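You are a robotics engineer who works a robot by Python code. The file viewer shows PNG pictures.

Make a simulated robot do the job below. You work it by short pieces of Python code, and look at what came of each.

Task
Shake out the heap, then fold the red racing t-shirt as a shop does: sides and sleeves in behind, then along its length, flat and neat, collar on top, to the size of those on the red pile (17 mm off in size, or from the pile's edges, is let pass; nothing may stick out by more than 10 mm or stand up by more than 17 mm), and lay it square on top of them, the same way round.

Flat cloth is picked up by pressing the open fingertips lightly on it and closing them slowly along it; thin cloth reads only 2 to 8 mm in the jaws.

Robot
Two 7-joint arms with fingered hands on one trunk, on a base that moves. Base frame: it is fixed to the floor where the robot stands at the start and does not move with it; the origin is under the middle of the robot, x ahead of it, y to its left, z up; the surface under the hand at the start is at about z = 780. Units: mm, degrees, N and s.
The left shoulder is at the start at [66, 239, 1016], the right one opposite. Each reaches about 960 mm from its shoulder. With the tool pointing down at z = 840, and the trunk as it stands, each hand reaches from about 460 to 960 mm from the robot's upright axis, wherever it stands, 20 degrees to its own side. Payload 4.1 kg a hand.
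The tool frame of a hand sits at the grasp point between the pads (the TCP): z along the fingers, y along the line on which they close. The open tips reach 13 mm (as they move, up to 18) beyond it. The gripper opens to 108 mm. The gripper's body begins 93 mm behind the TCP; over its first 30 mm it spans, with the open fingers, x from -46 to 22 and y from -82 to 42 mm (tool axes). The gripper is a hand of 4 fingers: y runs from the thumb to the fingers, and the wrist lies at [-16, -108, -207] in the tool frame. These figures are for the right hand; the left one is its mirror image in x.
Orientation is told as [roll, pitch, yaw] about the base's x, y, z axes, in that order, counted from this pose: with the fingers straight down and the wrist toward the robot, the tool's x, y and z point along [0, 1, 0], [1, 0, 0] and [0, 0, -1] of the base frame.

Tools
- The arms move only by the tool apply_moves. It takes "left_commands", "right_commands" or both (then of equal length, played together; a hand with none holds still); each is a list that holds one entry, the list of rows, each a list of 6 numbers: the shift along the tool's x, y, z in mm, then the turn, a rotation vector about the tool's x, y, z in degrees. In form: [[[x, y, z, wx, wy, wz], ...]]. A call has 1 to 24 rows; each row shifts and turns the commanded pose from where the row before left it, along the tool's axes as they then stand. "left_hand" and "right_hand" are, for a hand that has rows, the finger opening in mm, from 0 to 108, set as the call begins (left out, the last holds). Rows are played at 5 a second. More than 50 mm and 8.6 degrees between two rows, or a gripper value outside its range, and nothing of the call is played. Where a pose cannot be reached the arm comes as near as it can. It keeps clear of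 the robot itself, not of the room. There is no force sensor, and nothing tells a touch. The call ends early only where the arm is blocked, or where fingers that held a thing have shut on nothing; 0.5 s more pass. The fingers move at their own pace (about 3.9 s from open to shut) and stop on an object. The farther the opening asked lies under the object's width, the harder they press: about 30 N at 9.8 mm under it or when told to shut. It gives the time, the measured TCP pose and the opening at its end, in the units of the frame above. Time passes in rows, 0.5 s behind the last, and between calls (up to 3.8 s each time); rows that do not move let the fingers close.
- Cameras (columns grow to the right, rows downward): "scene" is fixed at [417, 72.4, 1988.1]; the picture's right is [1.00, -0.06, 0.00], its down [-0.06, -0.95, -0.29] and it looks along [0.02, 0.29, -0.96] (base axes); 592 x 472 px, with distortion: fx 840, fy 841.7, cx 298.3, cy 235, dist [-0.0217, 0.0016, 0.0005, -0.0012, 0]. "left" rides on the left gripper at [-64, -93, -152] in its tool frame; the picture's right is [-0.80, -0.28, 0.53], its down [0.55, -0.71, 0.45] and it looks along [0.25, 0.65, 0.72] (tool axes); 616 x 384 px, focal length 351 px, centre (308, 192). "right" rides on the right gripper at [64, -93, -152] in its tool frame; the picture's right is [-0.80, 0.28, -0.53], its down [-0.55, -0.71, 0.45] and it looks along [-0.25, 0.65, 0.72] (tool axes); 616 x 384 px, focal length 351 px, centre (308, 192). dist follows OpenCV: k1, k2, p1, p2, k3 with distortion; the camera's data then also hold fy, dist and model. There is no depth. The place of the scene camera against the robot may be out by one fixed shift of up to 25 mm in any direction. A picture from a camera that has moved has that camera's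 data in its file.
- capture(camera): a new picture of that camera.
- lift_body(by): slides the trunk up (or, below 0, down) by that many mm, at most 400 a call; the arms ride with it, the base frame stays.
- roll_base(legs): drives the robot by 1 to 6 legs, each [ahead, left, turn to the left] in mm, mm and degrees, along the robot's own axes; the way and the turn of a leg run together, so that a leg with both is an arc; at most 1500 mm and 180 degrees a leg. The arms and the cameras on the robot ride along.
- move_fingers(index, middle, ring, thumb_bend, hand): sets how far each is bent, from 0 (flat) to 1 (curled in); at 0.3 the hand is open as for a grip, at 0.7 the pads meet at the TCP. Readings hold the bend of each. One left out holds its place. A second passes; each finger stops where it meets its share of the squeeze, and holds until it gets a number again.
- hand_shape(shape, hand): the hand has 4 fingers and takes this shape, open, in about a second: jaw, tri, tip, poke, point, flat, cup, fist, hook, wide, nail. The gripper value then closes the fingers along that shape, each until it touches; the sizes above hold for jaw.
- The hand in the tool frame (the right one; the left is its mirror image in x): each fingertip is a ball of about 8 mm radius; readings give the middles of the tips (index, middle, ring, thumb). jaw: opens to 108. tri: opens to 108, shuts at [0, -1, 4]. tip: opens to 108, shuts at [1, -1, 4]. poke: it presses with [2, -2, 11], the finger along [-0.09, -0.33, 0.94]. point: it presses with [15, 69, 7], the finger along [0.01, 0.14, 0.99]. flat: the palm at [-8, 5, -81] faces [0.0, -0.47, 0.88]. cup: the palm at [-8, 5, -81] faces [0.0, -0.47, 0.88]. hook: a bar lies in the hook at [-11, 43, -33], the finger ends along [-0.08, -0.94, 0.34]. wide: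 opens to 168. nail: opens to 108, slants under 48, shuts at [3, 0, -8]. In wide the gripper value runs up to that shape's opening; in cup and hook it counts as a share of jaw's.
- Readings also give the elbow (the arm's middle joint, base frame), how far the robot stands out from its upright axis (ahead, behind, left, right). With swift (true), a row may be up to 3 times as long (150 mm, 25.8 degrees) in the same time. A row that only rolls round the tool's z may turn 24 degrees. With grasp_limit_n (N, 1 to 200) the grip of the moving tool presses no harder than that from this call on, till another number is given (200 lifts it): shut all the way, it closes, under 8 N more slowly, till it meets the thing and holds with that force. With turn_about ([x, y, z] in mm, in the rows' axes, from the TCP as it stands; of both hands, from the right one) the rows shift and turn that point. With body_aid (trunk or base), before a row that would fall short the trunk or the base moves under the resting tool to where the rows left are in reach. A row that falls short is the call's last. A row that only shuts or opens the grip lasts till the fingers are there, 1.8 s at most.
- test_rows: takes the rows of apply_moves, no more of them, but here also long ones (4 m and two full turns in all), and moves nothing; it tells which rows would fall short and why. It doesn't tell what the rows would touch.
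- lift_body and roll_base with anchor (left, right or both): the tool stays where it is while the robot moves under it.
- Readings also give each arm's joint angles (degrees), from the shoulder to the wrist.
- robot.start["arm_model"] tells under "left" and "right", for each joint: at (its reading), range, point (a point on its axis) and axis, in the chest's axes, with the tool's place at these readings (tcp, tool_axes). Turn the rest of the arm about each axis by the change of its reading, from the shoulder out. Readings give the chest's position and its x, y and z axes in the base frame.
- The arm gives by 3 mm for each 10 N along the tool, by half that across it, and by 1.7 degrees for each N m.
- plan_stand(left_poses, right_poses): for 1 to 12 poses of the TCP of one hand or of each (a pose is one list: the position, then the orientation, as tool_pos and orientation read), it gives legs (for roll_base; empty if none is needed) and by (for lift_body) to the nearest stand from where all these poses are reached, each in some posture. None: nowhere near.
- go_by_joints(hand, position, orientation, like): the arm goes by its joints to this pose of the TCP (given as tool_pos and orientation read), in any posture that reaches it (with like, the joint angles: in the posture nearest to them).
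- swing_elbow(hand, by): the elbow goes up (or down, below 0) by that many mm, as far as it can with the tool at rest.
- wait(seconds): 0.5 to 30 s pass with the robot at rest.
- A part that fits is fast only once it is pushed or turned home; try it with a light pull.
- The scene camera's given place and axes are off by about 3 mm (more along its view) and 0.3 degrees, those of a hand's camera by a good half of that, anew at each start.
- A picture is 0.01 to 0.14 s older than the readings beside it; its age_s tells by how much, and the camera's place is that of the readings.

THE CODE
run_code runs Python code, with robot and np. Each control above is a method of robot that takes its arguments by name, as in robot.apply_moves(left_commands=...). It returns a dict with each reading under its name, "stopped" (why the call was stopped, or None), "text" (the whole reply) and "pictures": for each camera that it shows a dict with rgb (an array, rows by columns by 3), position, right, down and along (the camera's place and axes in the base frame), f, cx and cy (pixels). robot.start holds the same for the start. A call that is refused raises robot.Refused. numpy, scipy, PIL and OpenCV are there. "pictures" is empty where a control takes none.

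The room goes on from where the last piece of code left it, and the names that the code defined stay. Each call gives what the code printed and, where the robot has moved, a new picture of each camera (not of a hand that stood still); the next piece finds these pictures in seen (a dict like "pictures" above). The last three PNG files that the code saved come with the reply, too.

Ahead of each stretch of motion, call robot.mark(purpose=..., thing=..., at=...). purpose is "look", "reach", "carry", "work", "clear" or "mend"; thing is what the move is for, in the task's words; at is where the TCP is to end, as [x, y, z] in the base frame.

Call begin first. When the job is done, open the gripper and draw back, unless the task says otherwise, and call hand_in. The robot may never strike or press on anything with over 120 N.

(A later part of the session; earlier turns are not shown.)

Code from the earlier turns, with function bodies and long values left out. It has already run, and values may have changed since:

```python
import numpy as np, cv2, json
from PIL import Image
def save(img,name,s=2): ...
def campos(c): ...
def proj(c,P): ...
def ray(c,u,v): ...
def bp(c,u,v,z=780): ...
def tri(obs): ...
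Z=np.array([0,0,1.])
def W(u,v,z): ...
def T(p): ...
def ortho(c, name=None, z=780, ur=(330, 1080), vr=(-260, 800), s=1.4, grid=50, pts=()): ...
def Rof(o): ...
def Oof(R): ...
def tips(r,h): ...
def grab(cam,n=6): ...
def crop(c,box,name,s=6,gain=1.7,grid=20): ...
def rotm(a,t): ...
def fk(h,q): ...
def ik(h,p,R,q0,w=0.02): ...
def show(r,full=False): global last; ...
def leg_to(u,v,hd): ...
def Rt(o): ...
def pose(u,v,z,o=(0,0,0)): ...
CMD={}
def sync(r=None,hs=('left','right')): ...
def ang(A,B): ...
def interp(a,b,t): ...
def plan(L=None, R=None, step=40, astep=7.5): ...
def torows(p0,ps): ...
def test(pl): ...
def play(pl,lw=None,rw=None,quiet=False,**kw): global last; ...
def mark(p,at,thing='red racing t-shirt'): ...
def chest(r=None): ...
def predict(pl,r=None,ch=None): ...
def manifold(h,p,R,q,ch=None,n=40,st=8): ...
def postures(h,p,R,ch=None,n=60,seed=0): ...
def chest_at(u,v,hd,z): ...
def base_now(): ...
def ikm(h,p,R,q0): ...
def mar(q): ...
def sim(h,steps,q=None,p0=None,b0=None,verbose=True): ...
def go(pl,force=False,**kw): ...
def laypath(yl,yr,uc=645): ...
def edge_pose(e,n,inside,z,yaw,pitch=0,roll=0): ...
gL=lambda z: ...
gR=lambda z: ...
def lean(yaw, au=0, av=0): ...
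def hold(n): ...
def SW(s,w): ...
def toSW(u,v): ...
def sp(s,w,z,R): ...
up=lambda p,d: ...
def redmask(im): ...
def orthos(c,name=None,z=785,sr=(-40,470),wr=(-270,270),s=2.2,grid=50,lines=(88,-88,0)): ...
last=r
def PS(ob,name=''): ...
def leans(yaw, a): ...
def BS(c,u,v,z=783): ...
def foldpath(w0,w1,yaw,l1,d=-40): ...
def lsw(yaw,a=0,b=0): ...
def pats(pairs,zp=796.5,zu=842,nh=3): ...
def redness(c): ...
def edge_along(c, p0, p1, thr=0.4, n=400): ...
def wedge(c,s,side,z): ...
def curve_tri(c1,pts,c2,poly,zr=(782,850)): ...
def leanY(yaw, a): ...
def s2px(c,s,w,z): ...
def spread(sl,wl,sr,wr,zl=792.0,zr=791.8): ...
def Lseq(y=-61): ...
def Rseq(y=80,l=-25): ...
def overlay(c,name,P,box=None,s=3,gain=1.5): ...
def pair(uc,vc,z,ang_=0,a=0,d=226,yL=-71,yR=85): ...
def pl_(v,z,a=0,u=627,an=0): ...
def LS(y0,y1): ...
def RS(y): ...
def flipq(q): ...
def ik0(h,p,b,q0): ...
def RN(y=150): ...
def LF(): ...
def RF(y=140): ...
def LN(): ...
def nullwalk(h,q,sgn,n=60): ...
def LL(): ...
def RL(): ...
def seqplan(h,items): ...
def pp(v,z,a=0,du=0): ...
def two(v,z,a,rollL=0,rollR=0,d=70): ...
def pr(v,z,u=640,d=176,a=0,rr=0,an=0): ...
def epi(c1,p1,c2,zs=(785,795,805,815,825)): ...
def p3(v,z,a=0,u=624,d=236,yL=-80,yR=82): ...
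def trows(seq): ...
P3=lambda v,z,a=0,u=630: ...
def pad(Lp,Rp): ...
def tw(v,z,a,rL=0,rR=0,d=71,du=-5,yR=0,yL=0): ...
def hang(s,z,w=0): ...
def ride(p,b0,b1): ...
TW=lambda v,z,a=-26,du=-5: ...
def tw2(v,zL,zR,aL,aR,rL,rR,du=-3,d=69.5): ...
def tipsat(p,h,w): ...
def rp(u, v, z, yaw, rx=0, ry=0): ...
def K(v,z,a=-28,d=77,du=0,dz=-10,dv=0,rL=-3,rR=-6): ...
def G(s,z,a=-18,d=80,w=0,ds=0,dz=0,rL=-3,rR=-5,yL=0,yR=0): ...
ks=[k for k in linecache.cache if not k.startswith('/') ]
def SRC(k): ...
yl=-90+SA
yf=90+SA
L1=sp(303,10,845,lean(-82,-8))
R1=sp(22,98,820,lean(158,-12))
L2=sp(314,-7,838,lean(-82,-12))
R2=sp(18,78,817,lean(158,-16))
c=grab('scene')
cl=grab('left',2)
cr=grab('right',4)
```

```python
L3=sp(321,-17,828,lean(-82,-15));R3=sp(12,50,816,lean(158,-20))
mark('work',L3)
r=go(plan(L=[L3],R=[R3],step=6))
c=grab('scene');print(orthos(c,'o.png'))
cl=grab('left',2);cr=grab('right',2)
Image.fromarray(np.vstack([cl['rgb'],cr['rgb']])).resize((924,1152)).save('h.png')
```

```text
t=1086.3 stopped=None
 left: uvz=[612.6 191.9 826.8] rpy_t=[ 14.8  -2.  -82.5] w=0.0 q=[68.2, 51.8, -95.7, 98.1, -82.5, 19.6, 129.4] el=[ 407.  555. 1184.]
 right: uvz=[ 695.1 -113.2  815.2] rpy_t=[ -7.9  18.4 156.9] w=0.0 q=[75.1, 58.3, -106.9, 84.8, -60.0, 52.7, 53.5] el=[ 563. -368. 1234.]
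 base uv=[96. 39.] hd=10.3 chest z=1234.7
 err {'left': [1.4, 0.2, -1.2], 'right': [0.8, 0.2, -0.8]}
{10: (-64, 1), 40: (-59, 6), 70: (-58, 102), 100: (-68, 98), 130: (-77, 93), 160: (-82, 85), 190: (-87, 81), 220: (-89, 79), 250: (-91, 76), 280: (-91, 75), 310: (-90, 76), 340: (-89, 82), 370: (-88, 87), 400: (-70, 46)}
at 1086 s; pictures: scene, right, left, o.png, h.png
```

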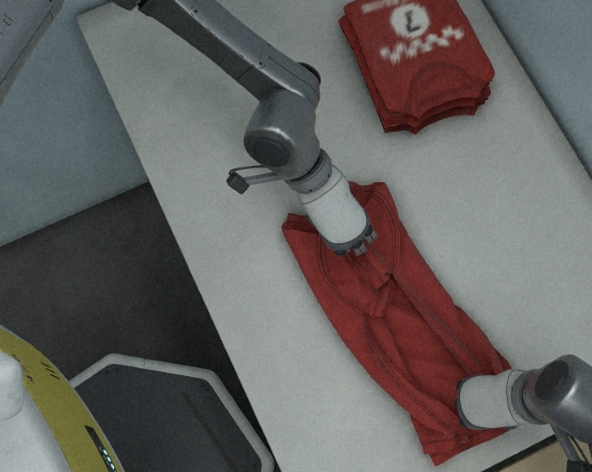

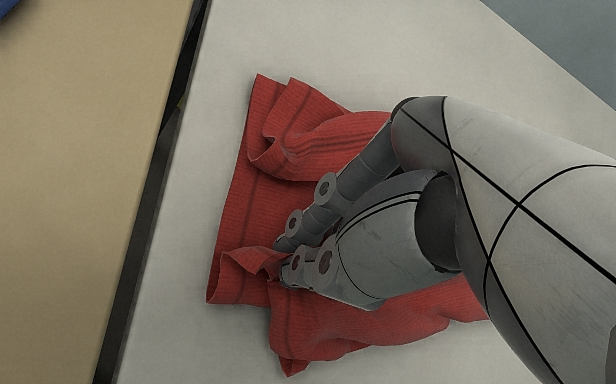

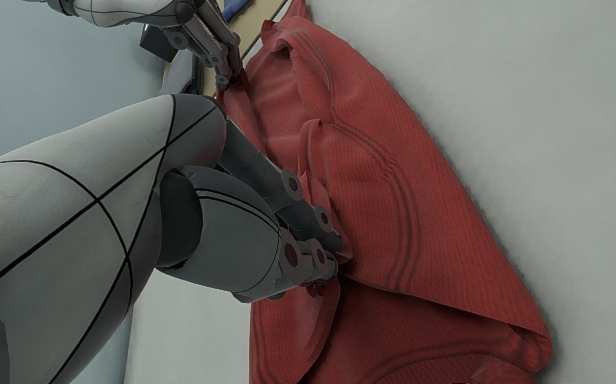

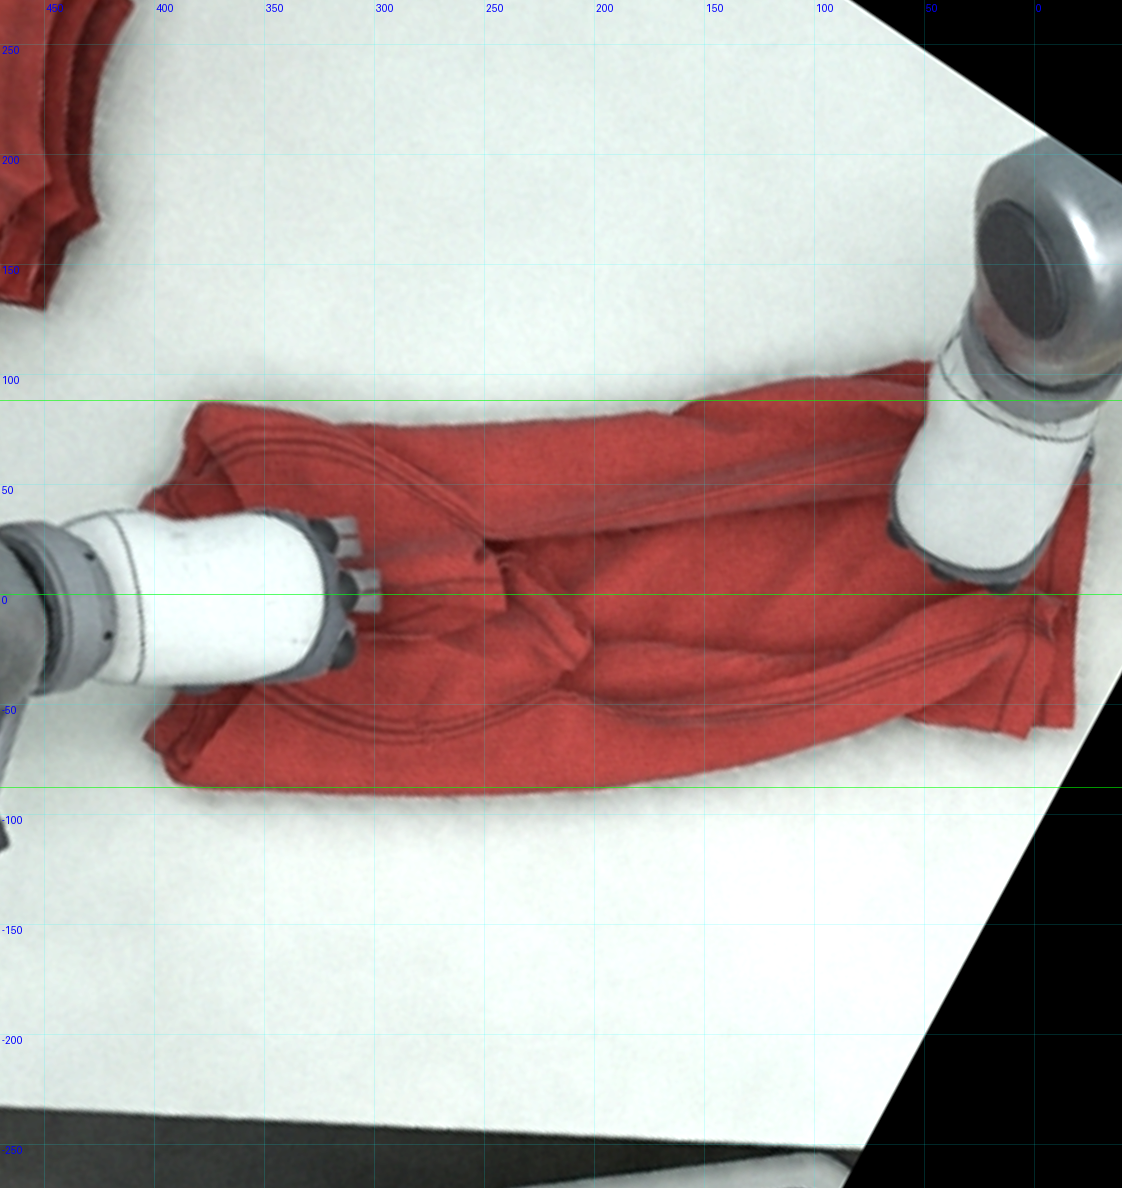

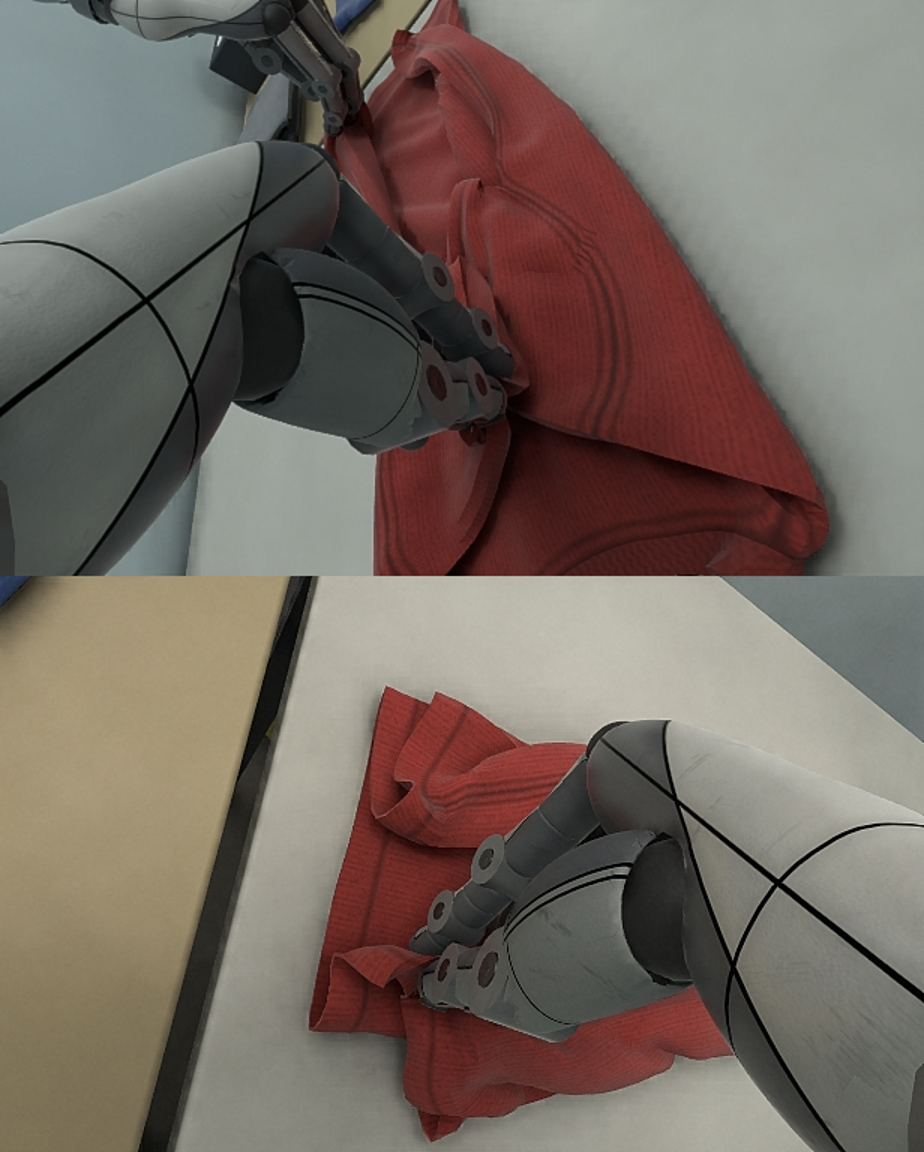

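```python
L4=sp(321,-17,820,lean(-82,-14));R4=sp(10,45,809,lean(158,-18))
mark('work',L4)
go(plan(L=[L4],R=[R4],step=5),quiet=True)
Lw=[L4]*3+[sp(321,-18,821,lean(-82,-12)),sp(321,-20,828,lean(-83,-9)),sp(321,-22,840,lean(-84,-6)),sp(322,-26,854,lean(-85,-3)),sp(324,-34,864,lean(-86,0)),sp(328,-46,868,lean(-87,2)),sp(332,-60,868,lean(-87,4))]
Rw=[R4]*3+[sp(10,42,808,lean(158,-12)),sp(9,36,808,lean(158,-6)),sp(8,30,810,lean(158,-1)),sp(8,26,820,lean(157,2)),sp(10,26,842,lean(152,2)),sp(18,34,860,lean(145,2)),sp(32,44,868,lean(137,2))]
mark('clear',Rw[-1])
r=go({'left':Lw,'right':Rw},lw=30,rw=26)
c=grab('scene',6);cl=grab('left',3);cr=grab('right',3)
print(orthos(c,'os.png',z=790,lines=(81,-91,-5)));crop(cr,(100,50,600,384),'r.png',2.4,1.6);crop(cl,(100,30,600,384),'l.png',2.4,1.6)
```

```text
t=1090.4 stopped=None
 left: uvz=[567.8 199.9 867.1] rpy_t=[ -4.   -0.1 -87. ] w=31.0 q=[68.0, 53.2, -90.6, 97.0, -62.8, 41.0, 119.9] el=[ 403.  561. 1190.]
 right: uvz=[687.7 -93.9 868.1] rpy_t=[  1.5  -1.5 137.1] w=26.6 q=[74.6, 57.0, -104.4, 75.5, -37.9, 67.2, 62.2] el=[ 567. -361. 1230.]
 base uv=[96. 39.] hd=10.3 chest z=1235.5
 err {'left': [0.1, -0.5, -0.9], 'right': [0.5, -0.1, 0.1]}
{10: (-66, 72), 40: (-61, 31), 70: (-60, 34), 100: (-70, 98), 130: (-79, 92), 160: (-84, 84), 190: (-89, 82), 220: (-90, 80), 250: (-92, 77), 280: (-92, 76), 310: (-90, 78), 340: (-89, 84), 370: (-87, 87), 400: (-65, 40)}
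at 1090 s; pictures: scene, right, left, os.png, r.png, l.png
```

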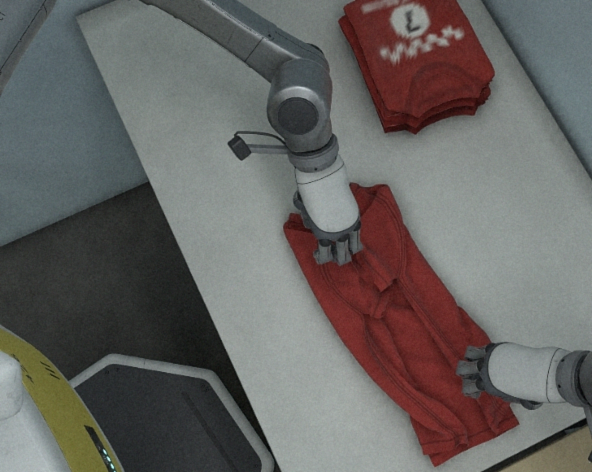

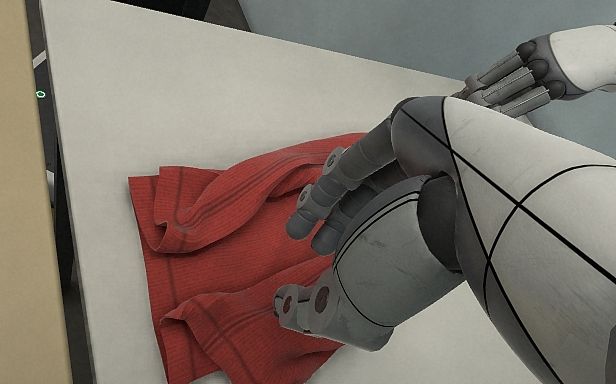

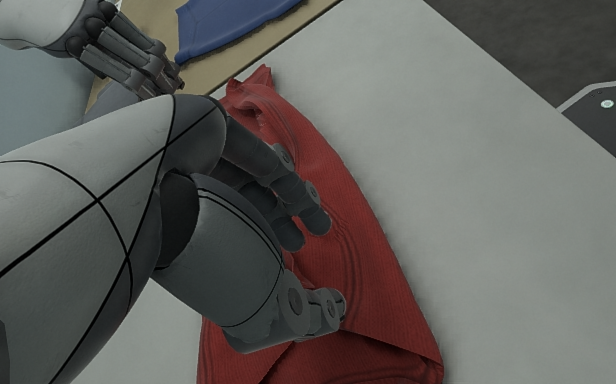

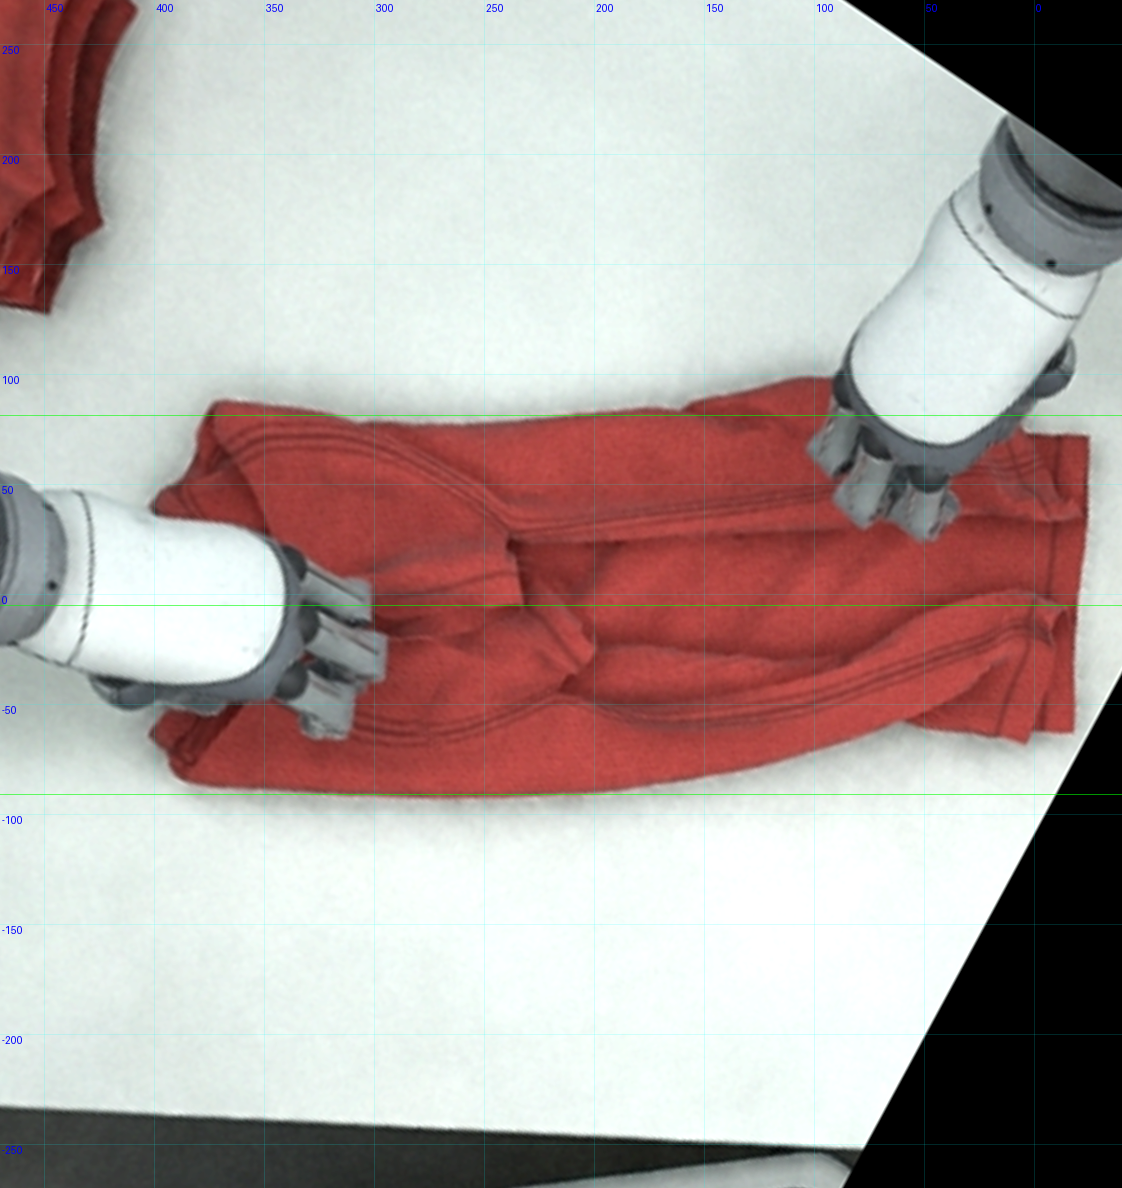

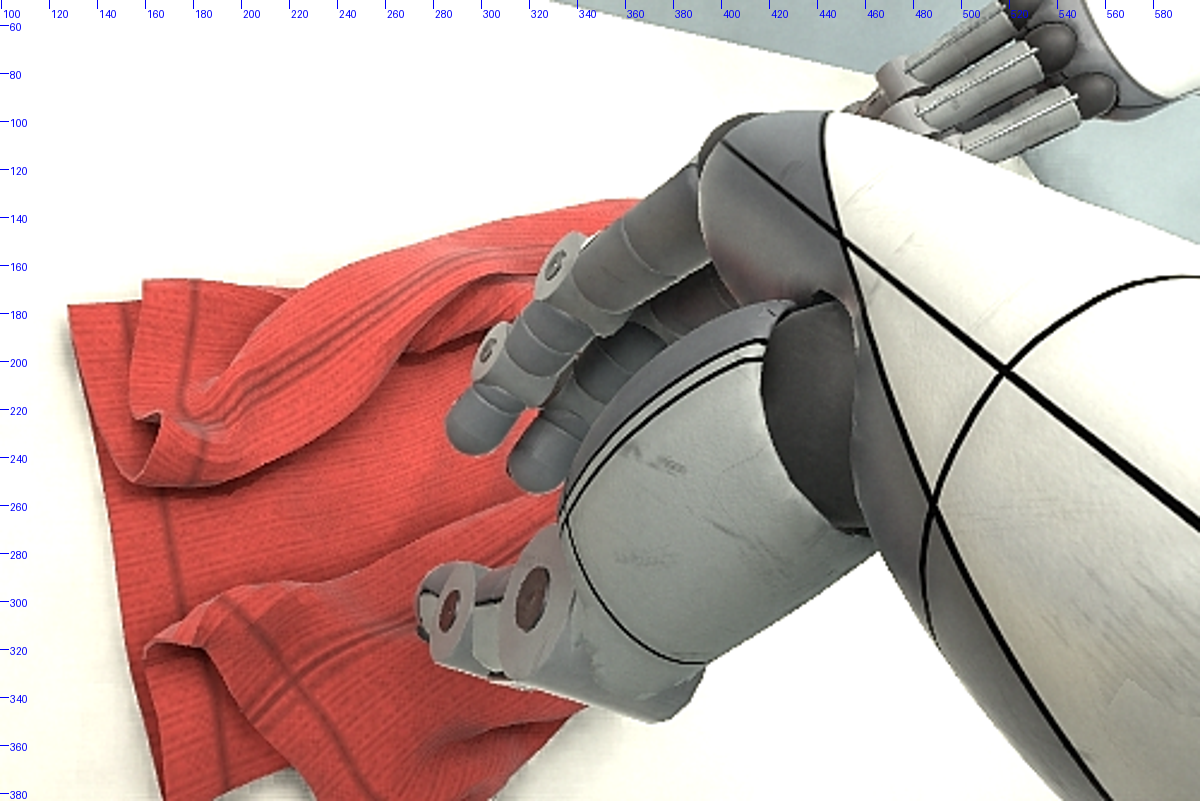

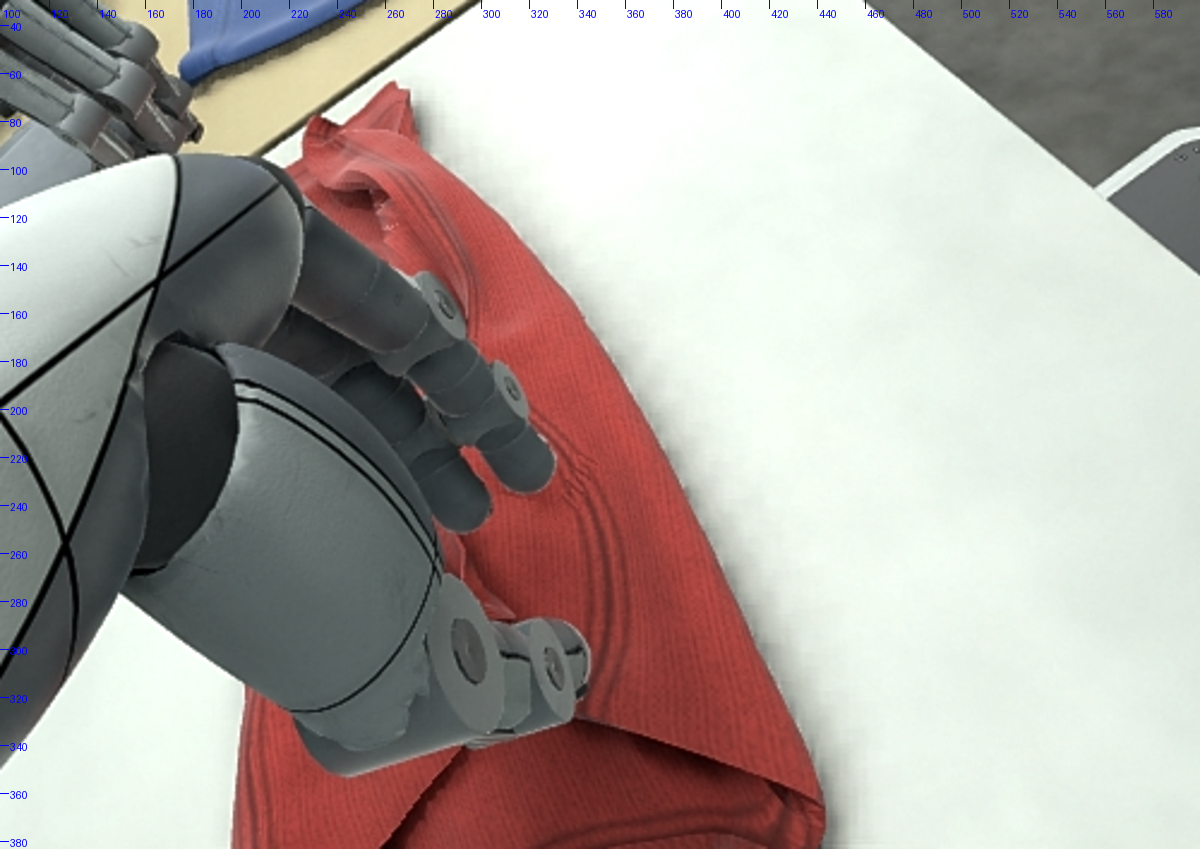

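```python
def patseq(h,pts,zu=838,nh=2):
    # pts: (s,w,z,R)
    items=[]
    for s,w,z,R in pts:
        A=sp(s,w,z,R)
        items+=[(up(A,zu-z),36),(up(A,11),18),(A,6),(None,nh),(up(A,zu-z-6),18)]
    return seqplan(h,items)
RL=lsw(yl,0,4);RR=lsw(yf+8,-2,2)
Lp=patseq('left',[(345,-72,798,RL),(292,-22,799.5,RL),(278,-74,798,RL),(226,-24,799.5,RL),(205,-70,797.5,RL),(145,-62,797.5,RL),(85,-50,797.5,RL)])
Rp=patseq('right',[(72,66,797.5,lsw(122,-2,2)),(135,54,797.5,lsw(108,-2,2)),(200,48,797.5,RR)])
print(len(Lp),len(Rp))
```

```text
71 31
at 1090 s; pictures: none, as the robot has not moved
```

```python
RR=lsw(yf+2,-2,2)
def patpairs(prs,zu=840,nh=2):
    pl={'left':[],'right':[]};sv=dict(CMD)
    for a,b in prs:
        segs=[]
        P={}
        for h,x in (('left',a),('right',b)):
            if x is None: P[h]=[CMD[h]]*4;continue
            if len(x)==2: P[h]=[x]*4;continue
            A=sp(*x);P[h]=[up(A,zu-x[2]),up(A,11),A,up(A,zu-x[2]-6)]
        for j,st in enumerate((36,18,6,18)):
            p=plan(L=[P['left'][j]],R=[P['right'][j]],step=st)
            for h in pl:
                pl[h]+=p[h];CMD[h]=p[h][-1]
                if j==2: pl[h]+=[CMD[h]]*nh
    CMD.update(sv);return pl
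pre=plan(L=[sp(343,-70,856,RL)],R=[sp(290,54,868,lsw(yf+8,-2,2))],step=40)
sv=dict(CMD);CMD.update({h:pre[h][-1] for h in pre})
pl=patpairs([((345,-72,798,RL),(335,52,798.5,RR)),((280,-75,798,RL),(268,46,798.5,RR)),((292,-24,799.5,RL),(198,50,797.5,RR)),((228,-25,799.5,RL),(135,56,797.5,RR))])
CMD.update(sv);pl={h:pre[h]+pl[h] for h in pl}
predict(pl);print(len(pl['left']))
mark('work',pl['right'][-3])
r=go(pl,lw=28,rw=28)
c=grab('scene',6);cl=grab('left',3);cr=grab('right',3)
print(orthos(c,'os.png',z=790,lines=(81,-91,-5)));crop(cr,(0,0,616,384),'r.png',2,1.4);crop(cl,(100,0,600,384),'l.png',2.4,1.6)
```

```text
left q [ 70.  37. -92.  84. -64.  39. 124.] elbow [ 468.  472. 1156.] vmax 567.0 zmin 1131.0 err 0.0
right q [  73.   53. -106.   85.  -35.   30.   98.] elbow [ 576. -347. 1208.] vmax -173.0 zmin 1169.0 err 0.0
49
t=1103.3 stopped=None
 left: uvz=[609.2  98.  833.4] rpy_t=[ -4.1  -0.1 -87. ] w=27.4 q=[70.5, 36.5, -92.6, 84.2, -63.8, 38.5, 124.7] el=[ 466.  473. 1158.]
 right: uvz=[694.2   9.  833.9] rpy_t=[ 1.9 -2.2 95.2] w=28.4 q=[72.4, 54.1, -105.5, 85.8, -35.4, 29.9, 98.3] el=[ 571. -349. 1210.]
 base uv=[96. 39.] hd=10.3 chest z=1235.4
 err {'left': [1.1, -0.3, -0.6], 'right': [0.4, -0.8, -0.1]}
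{10: (-66, 86), 40: (-61, 68), 70: (-61, 97), 100: (-71, 64), 130: (-80, 76), 160: (-86, 66), 190: (-91, 65), 220: (-94, 84), 250: (-96, 82), 280: (-96, 82), 310: (-94, 83), 340: (-91, 9), 370: (-89, 14)}
at 1103 s; pictures: scene, right, left, os.png, r.png, l.png
```

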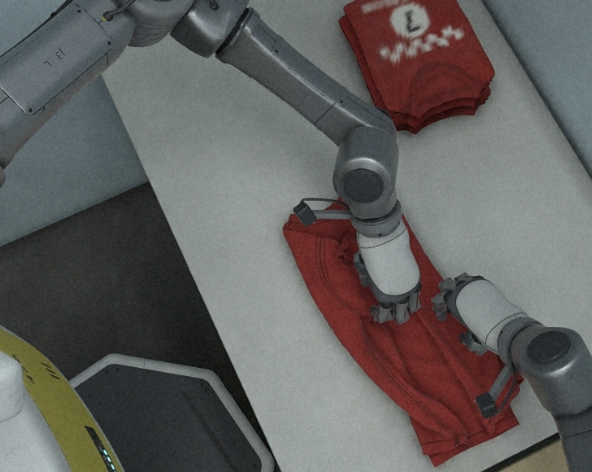

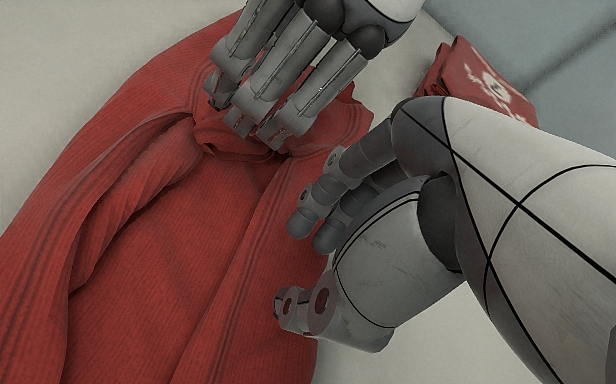

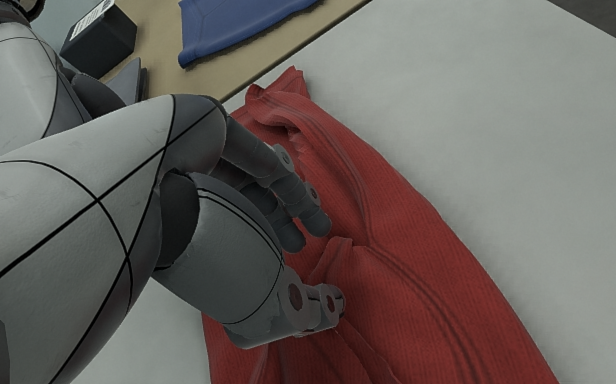

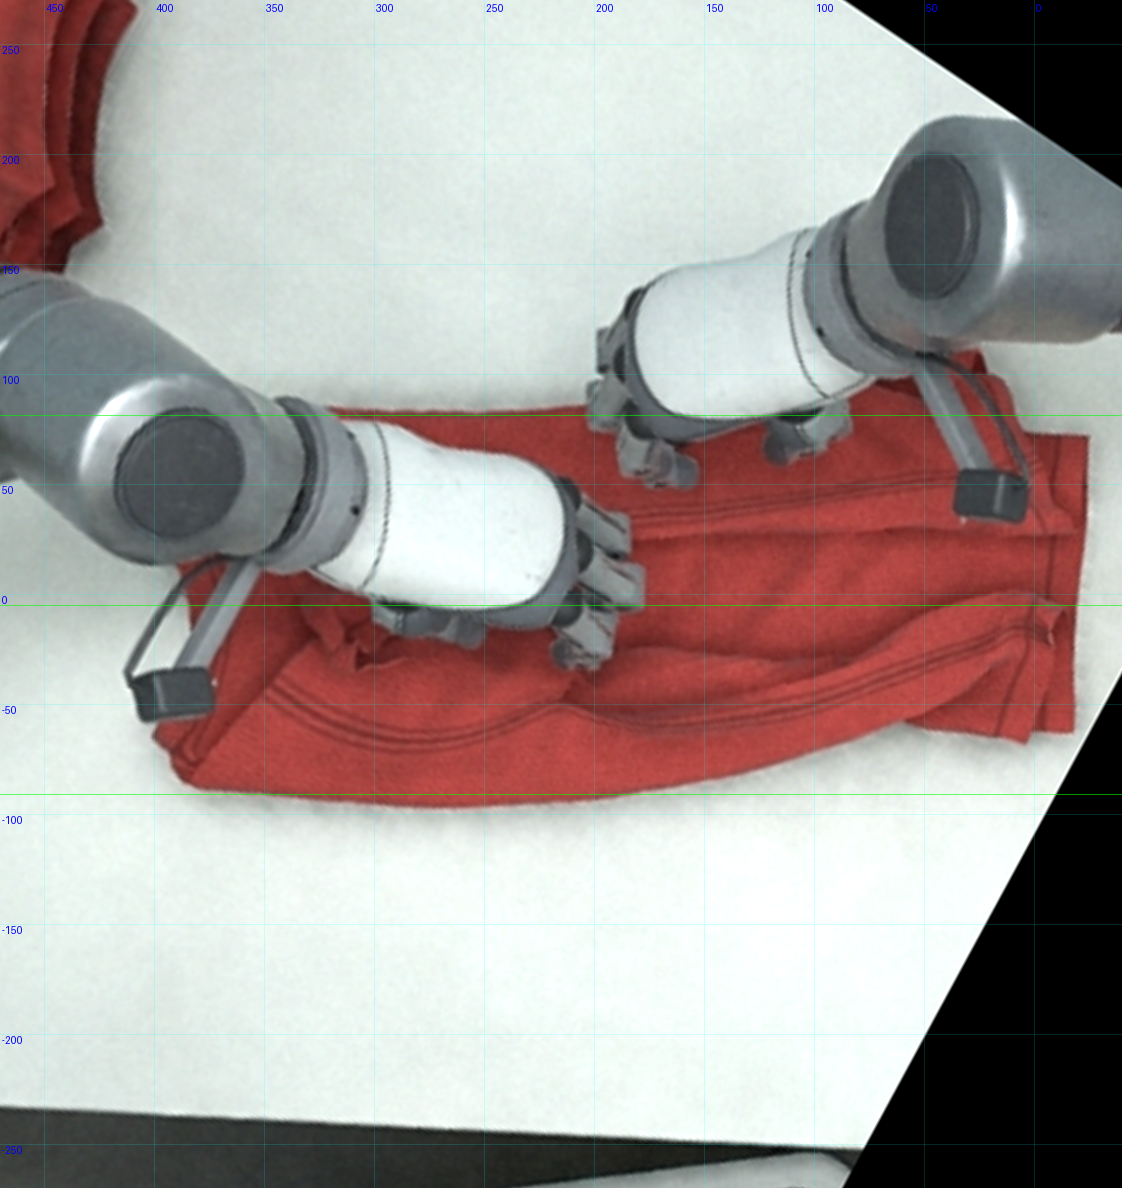

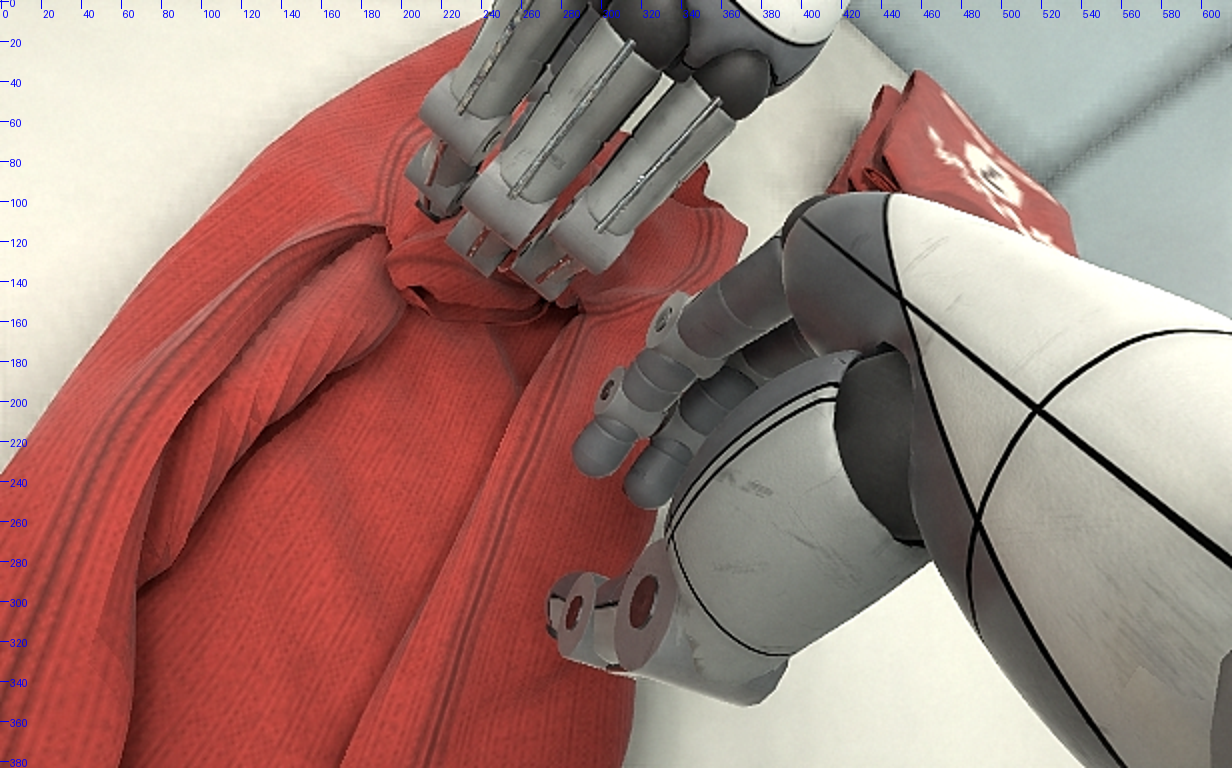

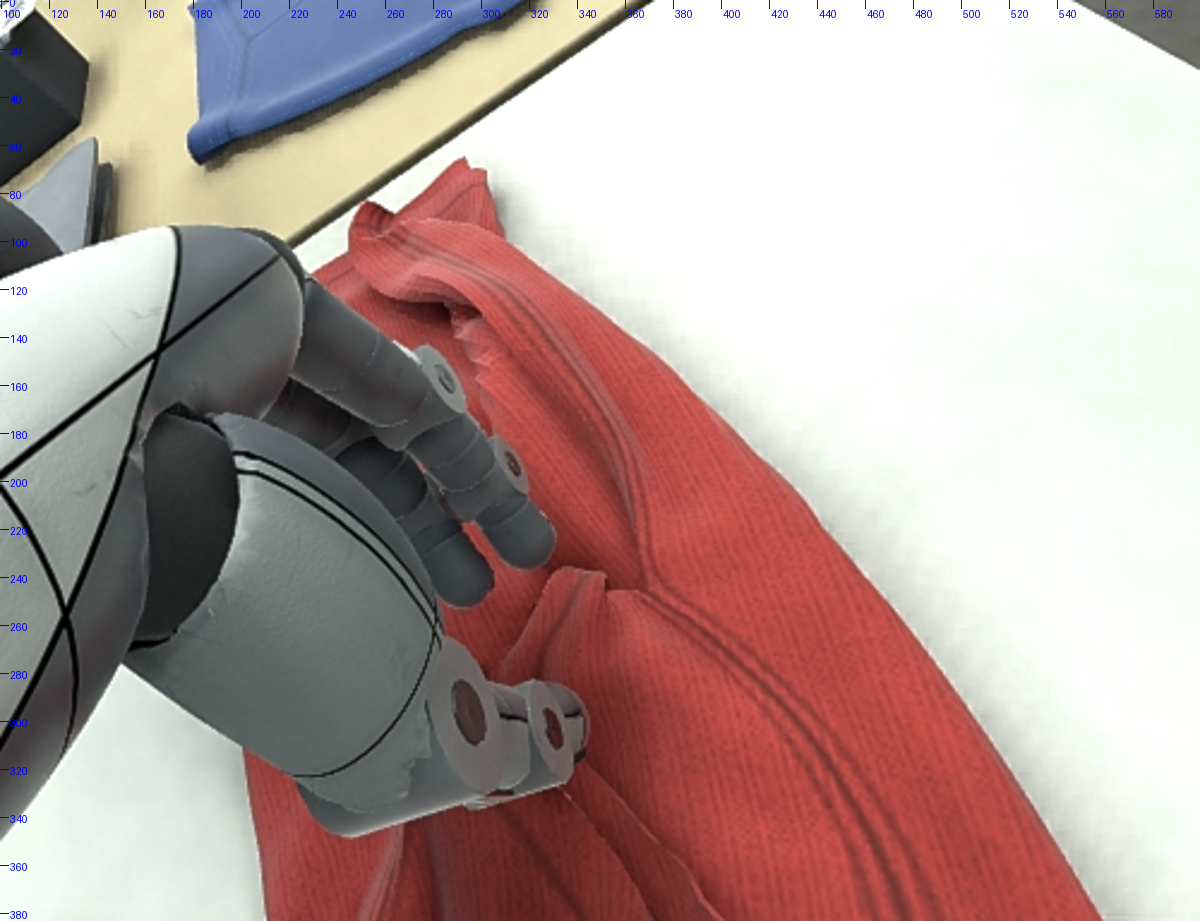

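```python
HR=sp(18,64,838,lsw(yf,-3,0));HL=sp(18,-48,838,lsw(yl,1,0))
pl=patpairs([((190,-62,797.5,RL),(76,70,797,RR)),((140,-56,797.5,RL),HR),((88,-48,797,RL),HR)])
sv=dict(CMD);CMD.update({h:pl[h][-1] for h in pl})
p=plan(L=[HL],R=[HR],step=25);CMD.update(sv)
pl={h:pl[h]+p[h] for h in pl}
predict(pl);print(len(pl['left']))
mark('work',HL)
r=go(pl)
c=grab('scene',6);cl=grab('left',3);cr=grab('right',3)
print(orthos(c,'os.png',z=790,lines=(81,-95,-7)))
overlay(cl,'a.png',tips(last,'left')-Z*46,box=(200,100,560,384),s=3.2,gain=1.8)
overlay(cr,'b.png',tips(last,'right')-Z*46,box=(0,60,400,384),s=3,gain=1.5)
```

```text
left q [ 80.  11. -98.  73. -71.  29. 145.] elbow [ 523.  297. 1167.] vmax 464.0 zmin 1131.0 err 0.0
right q [  65.   66. -101.   86.  -33.   35.   87.] elbow [ 526. -426. 1211.] vmax -366.0 zmin 1178.0 err 0.0
36
t=1111.4 stopped=None
 left: uvz=[ 598.1 -112.9  836.7] rpy_t=[ -0.1  -1.1 -87.1] w=27.4 q=[81.1, 10.8, -98.6, 72.7, -69.8, 28.5, 144.8] el=[ 521.  296. 1171.]
 right: uvz=[ 708.3 -108.2  837.5] rpy_t=[ 0.  -3.1 92.9] w=28.8 q=[64.9, 66.7, -100.0, 86.6, -32.9, 35.3, 86.7] el=[ 520. -427. 1213.]
 base uv=[96. 39.] hd=10.4 chest z=1235.4
 err {'left': [1.9, -0.3, -1.3], 'right': [0.4, -1.6, -0.5]}
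{10: (-70, 77), 40: (-64, 58), 70: (-69, 84), 100: (-83, 100), 130: (-47, 95), 160: (-94, -35), 190: (-97, -5), 220: (-97, 36), 250: (-97, 33), 280: (-96, 27), 310: (-94, 22), 340: (-91, 17), 370: (-89, 10), 400: (-65, -65)}
at 1111 s; pictures: scene, right, left, os.png, a.png, b.png
```

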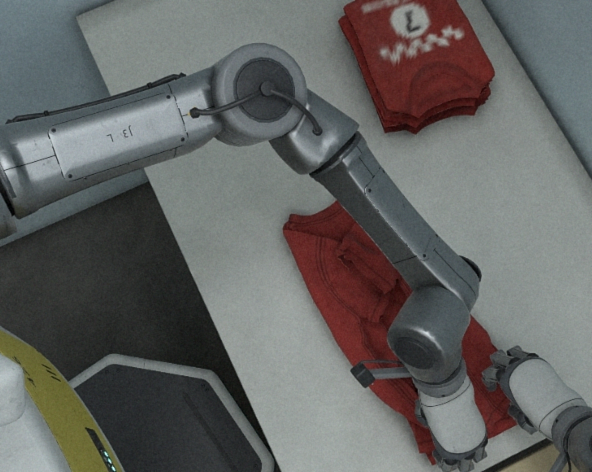

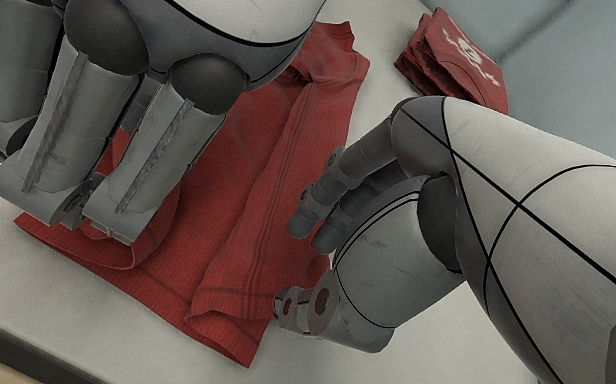

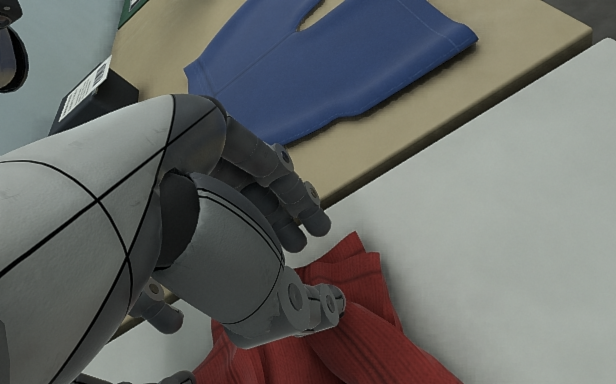

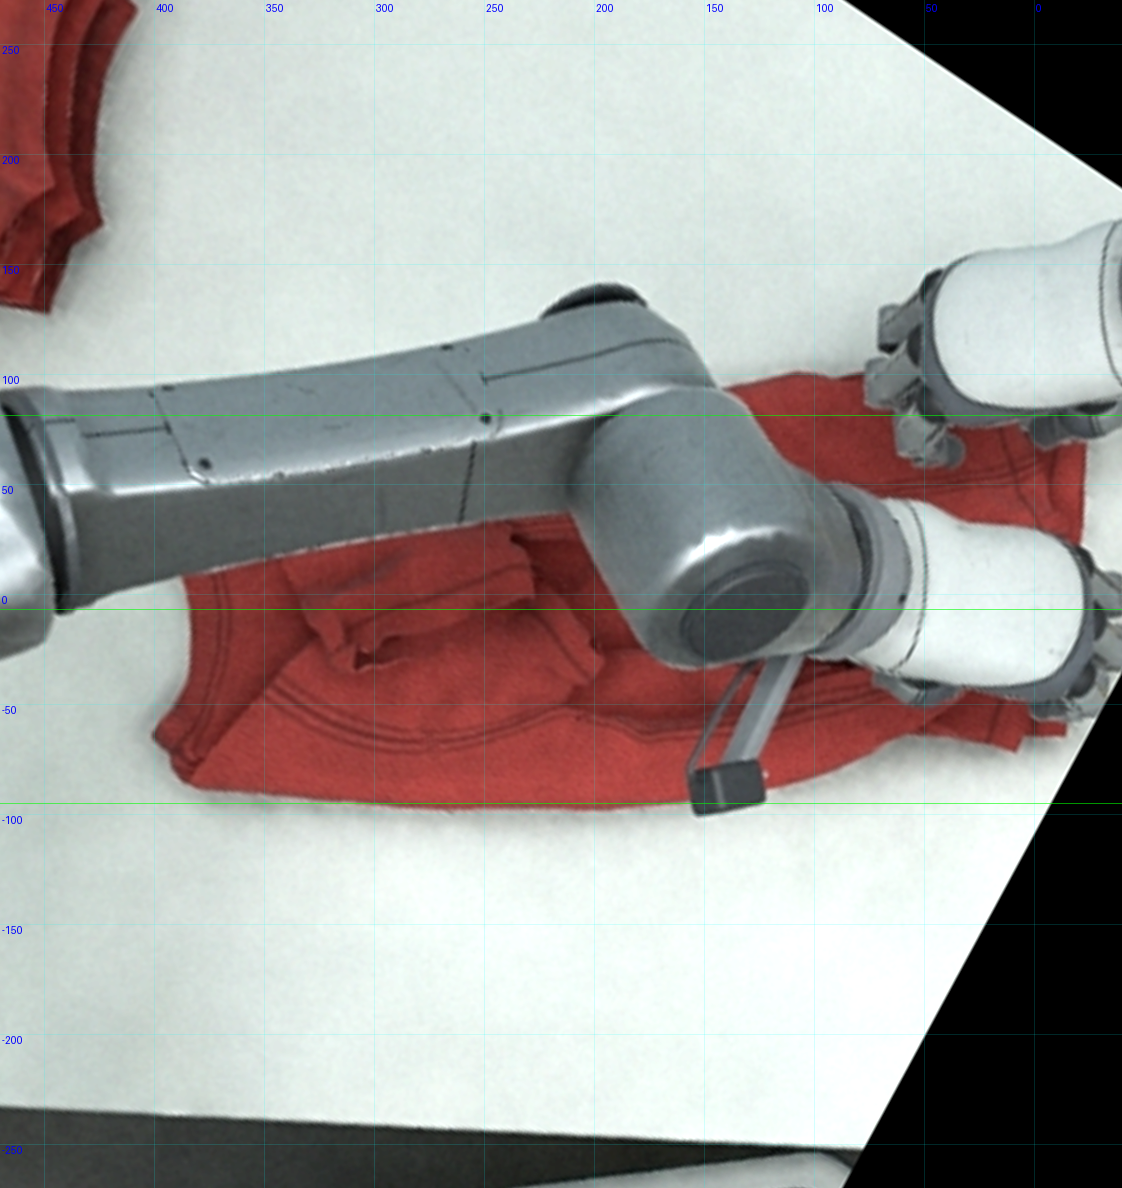

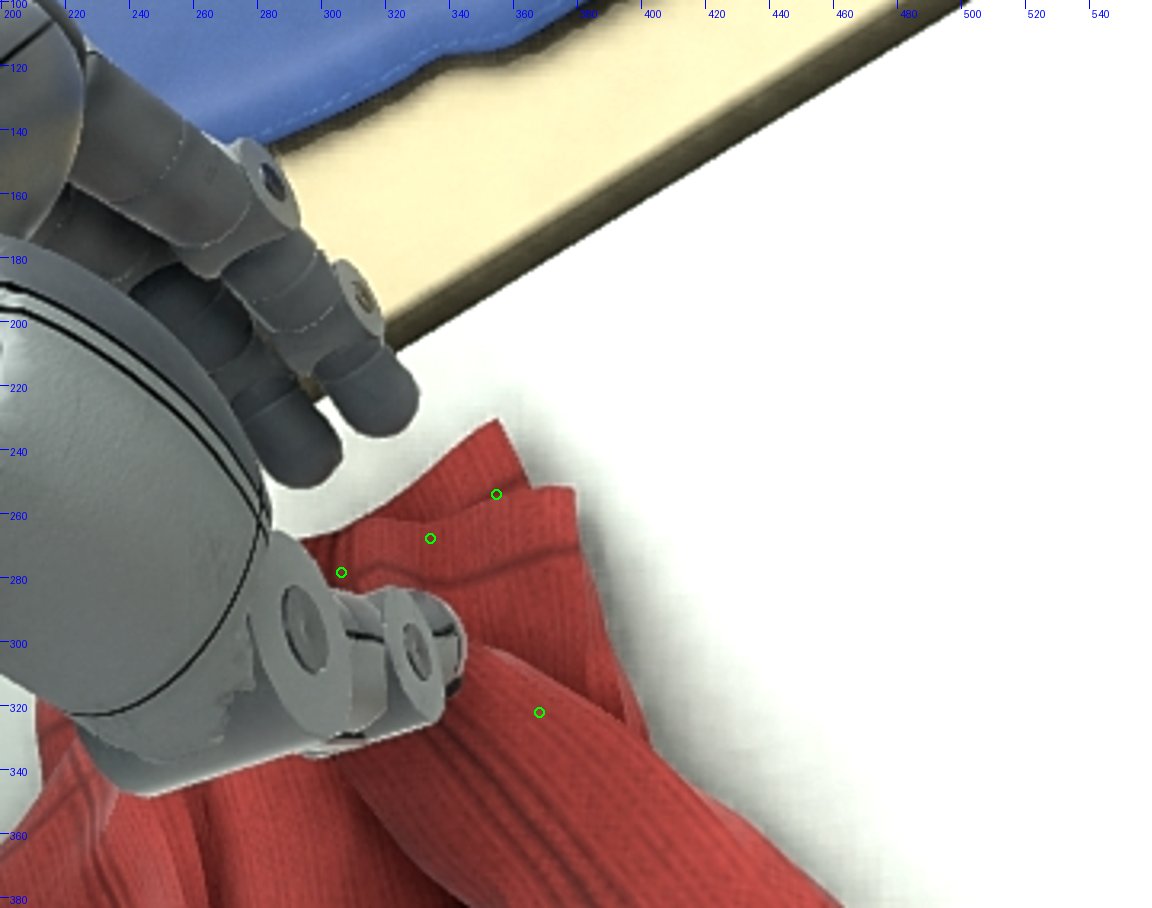

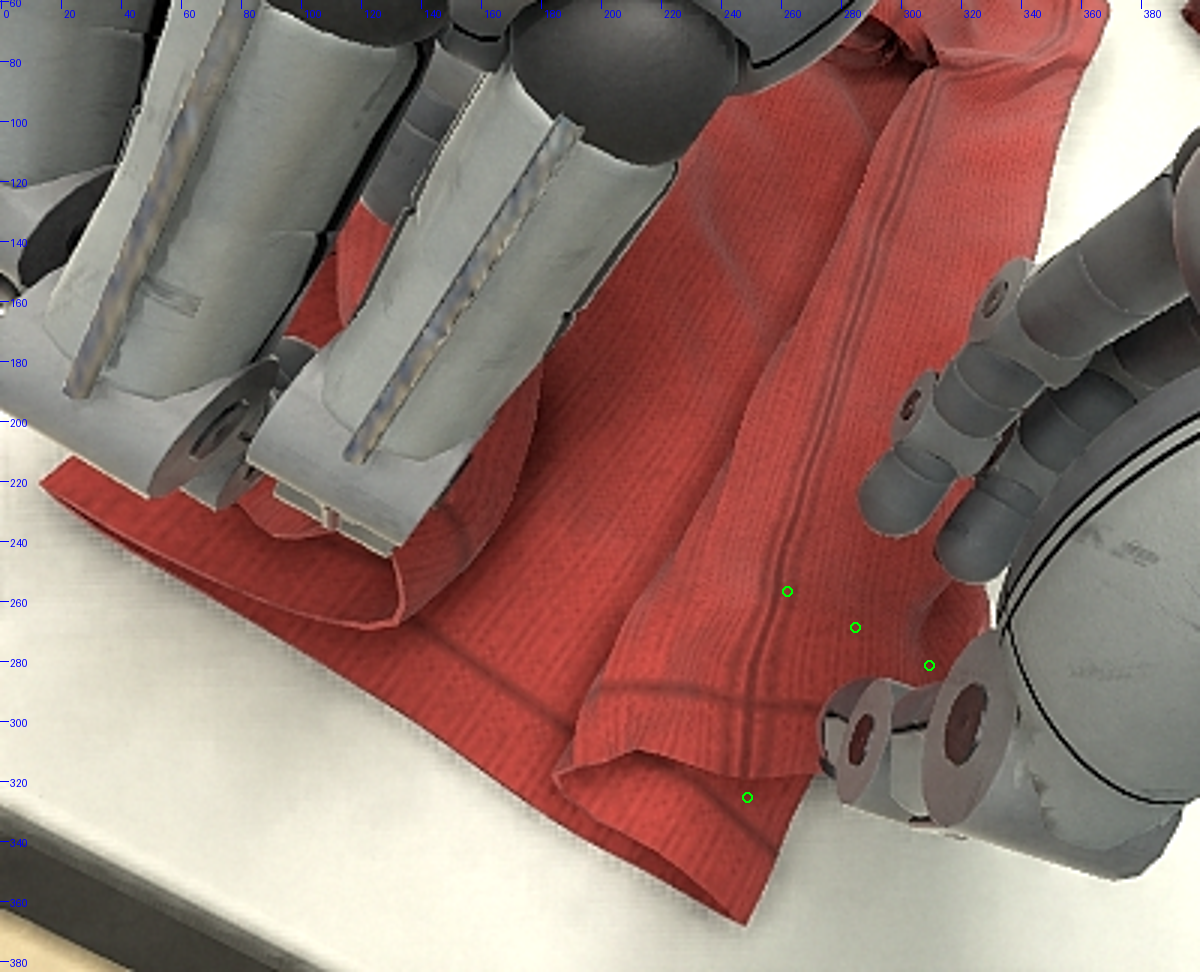

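```python
PL=sp(15,-50,792.4,leans(yl,1));PR=sp(12,63,792.5,leans(yf,-3))
mark('reach',PR)
r=go(plan(L=[up(PL,28),up(PL,12),PL],R=[up(PR,28),up(PR,12),PR],step=[9,8,4]),lw=54,rw=56,quiet=True)
PL2=sp(31,-50,792.4,leans(yl,1));PR2=sp(28,63,792.5,leans(yf,-3))
pl=plan(L=[PL2],R=[PR2],step=1.8);pl={h:pl[h]+[pl[h][-1]]*2 for h in pl}
r=play(pl,lw=0,rw=0,quiet=True)
Lw=[sp(34,-50,806,leans(yl,0)),sp(42,-52,832,leans(yl,0))];Rw=[sp(31,63,806,leans(yf,-2)),sp(40,62,832,leans(yf,0))]
mark('work',Rw[-1])
r=go(plan(L=Lw,R=Rw,step=[7,11]))
cs=grab('scene',4);cl=grab('left',2);cr=grab('right',2)
print(orthos(cs,'o.png',z=790,lines=(83,-96,-7)))
crop(cr,(0,0,440,384),'b.png',s=2.6,gain=1.6)
crop(cl,(100,150,500,384),'c.png',s=3,gain=1.9)
```

```text
t=1118.3 stopped=None
 left: uvz=[592.2 -89.1 830.9] rpy_t=[ -0.1   0.  -87.1] w=0.0 q=[80.9, 13.5, -99.5, 75.9, -71.8, 28.2, 146.4] el=[ 521.  315. 1174.]
 right: uvz=[705.5 -86.5 832.2] rpy_t=[-0.3 -0.2 92.8] w=0.0 q=[68.7, 64.0, -104.0, 87.6, -36.5, 31.8, 92.7] el=[ 536. -409. 1220.]
 base uv=[96. 39.] hd=10.3 chest z=1235.0
 err {'left': [1.4, -0.4, -1.1], 'right': [0.7, -1.7, 0.2]}
{40: (26, 73), 70: (-70, 70), 100: (-89, 95), 130: (-94, 92), 160: (-61, 88), 190: (-97, -41), 220: (-96, -7), 250: (-95, 31), 280: (-94, 27), 310: (-90, 24), 340: (-87, 19), 370: (-84, 14)}
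at 1118 s; pictures: scene, right, left, o.png, b.png, c.png
```

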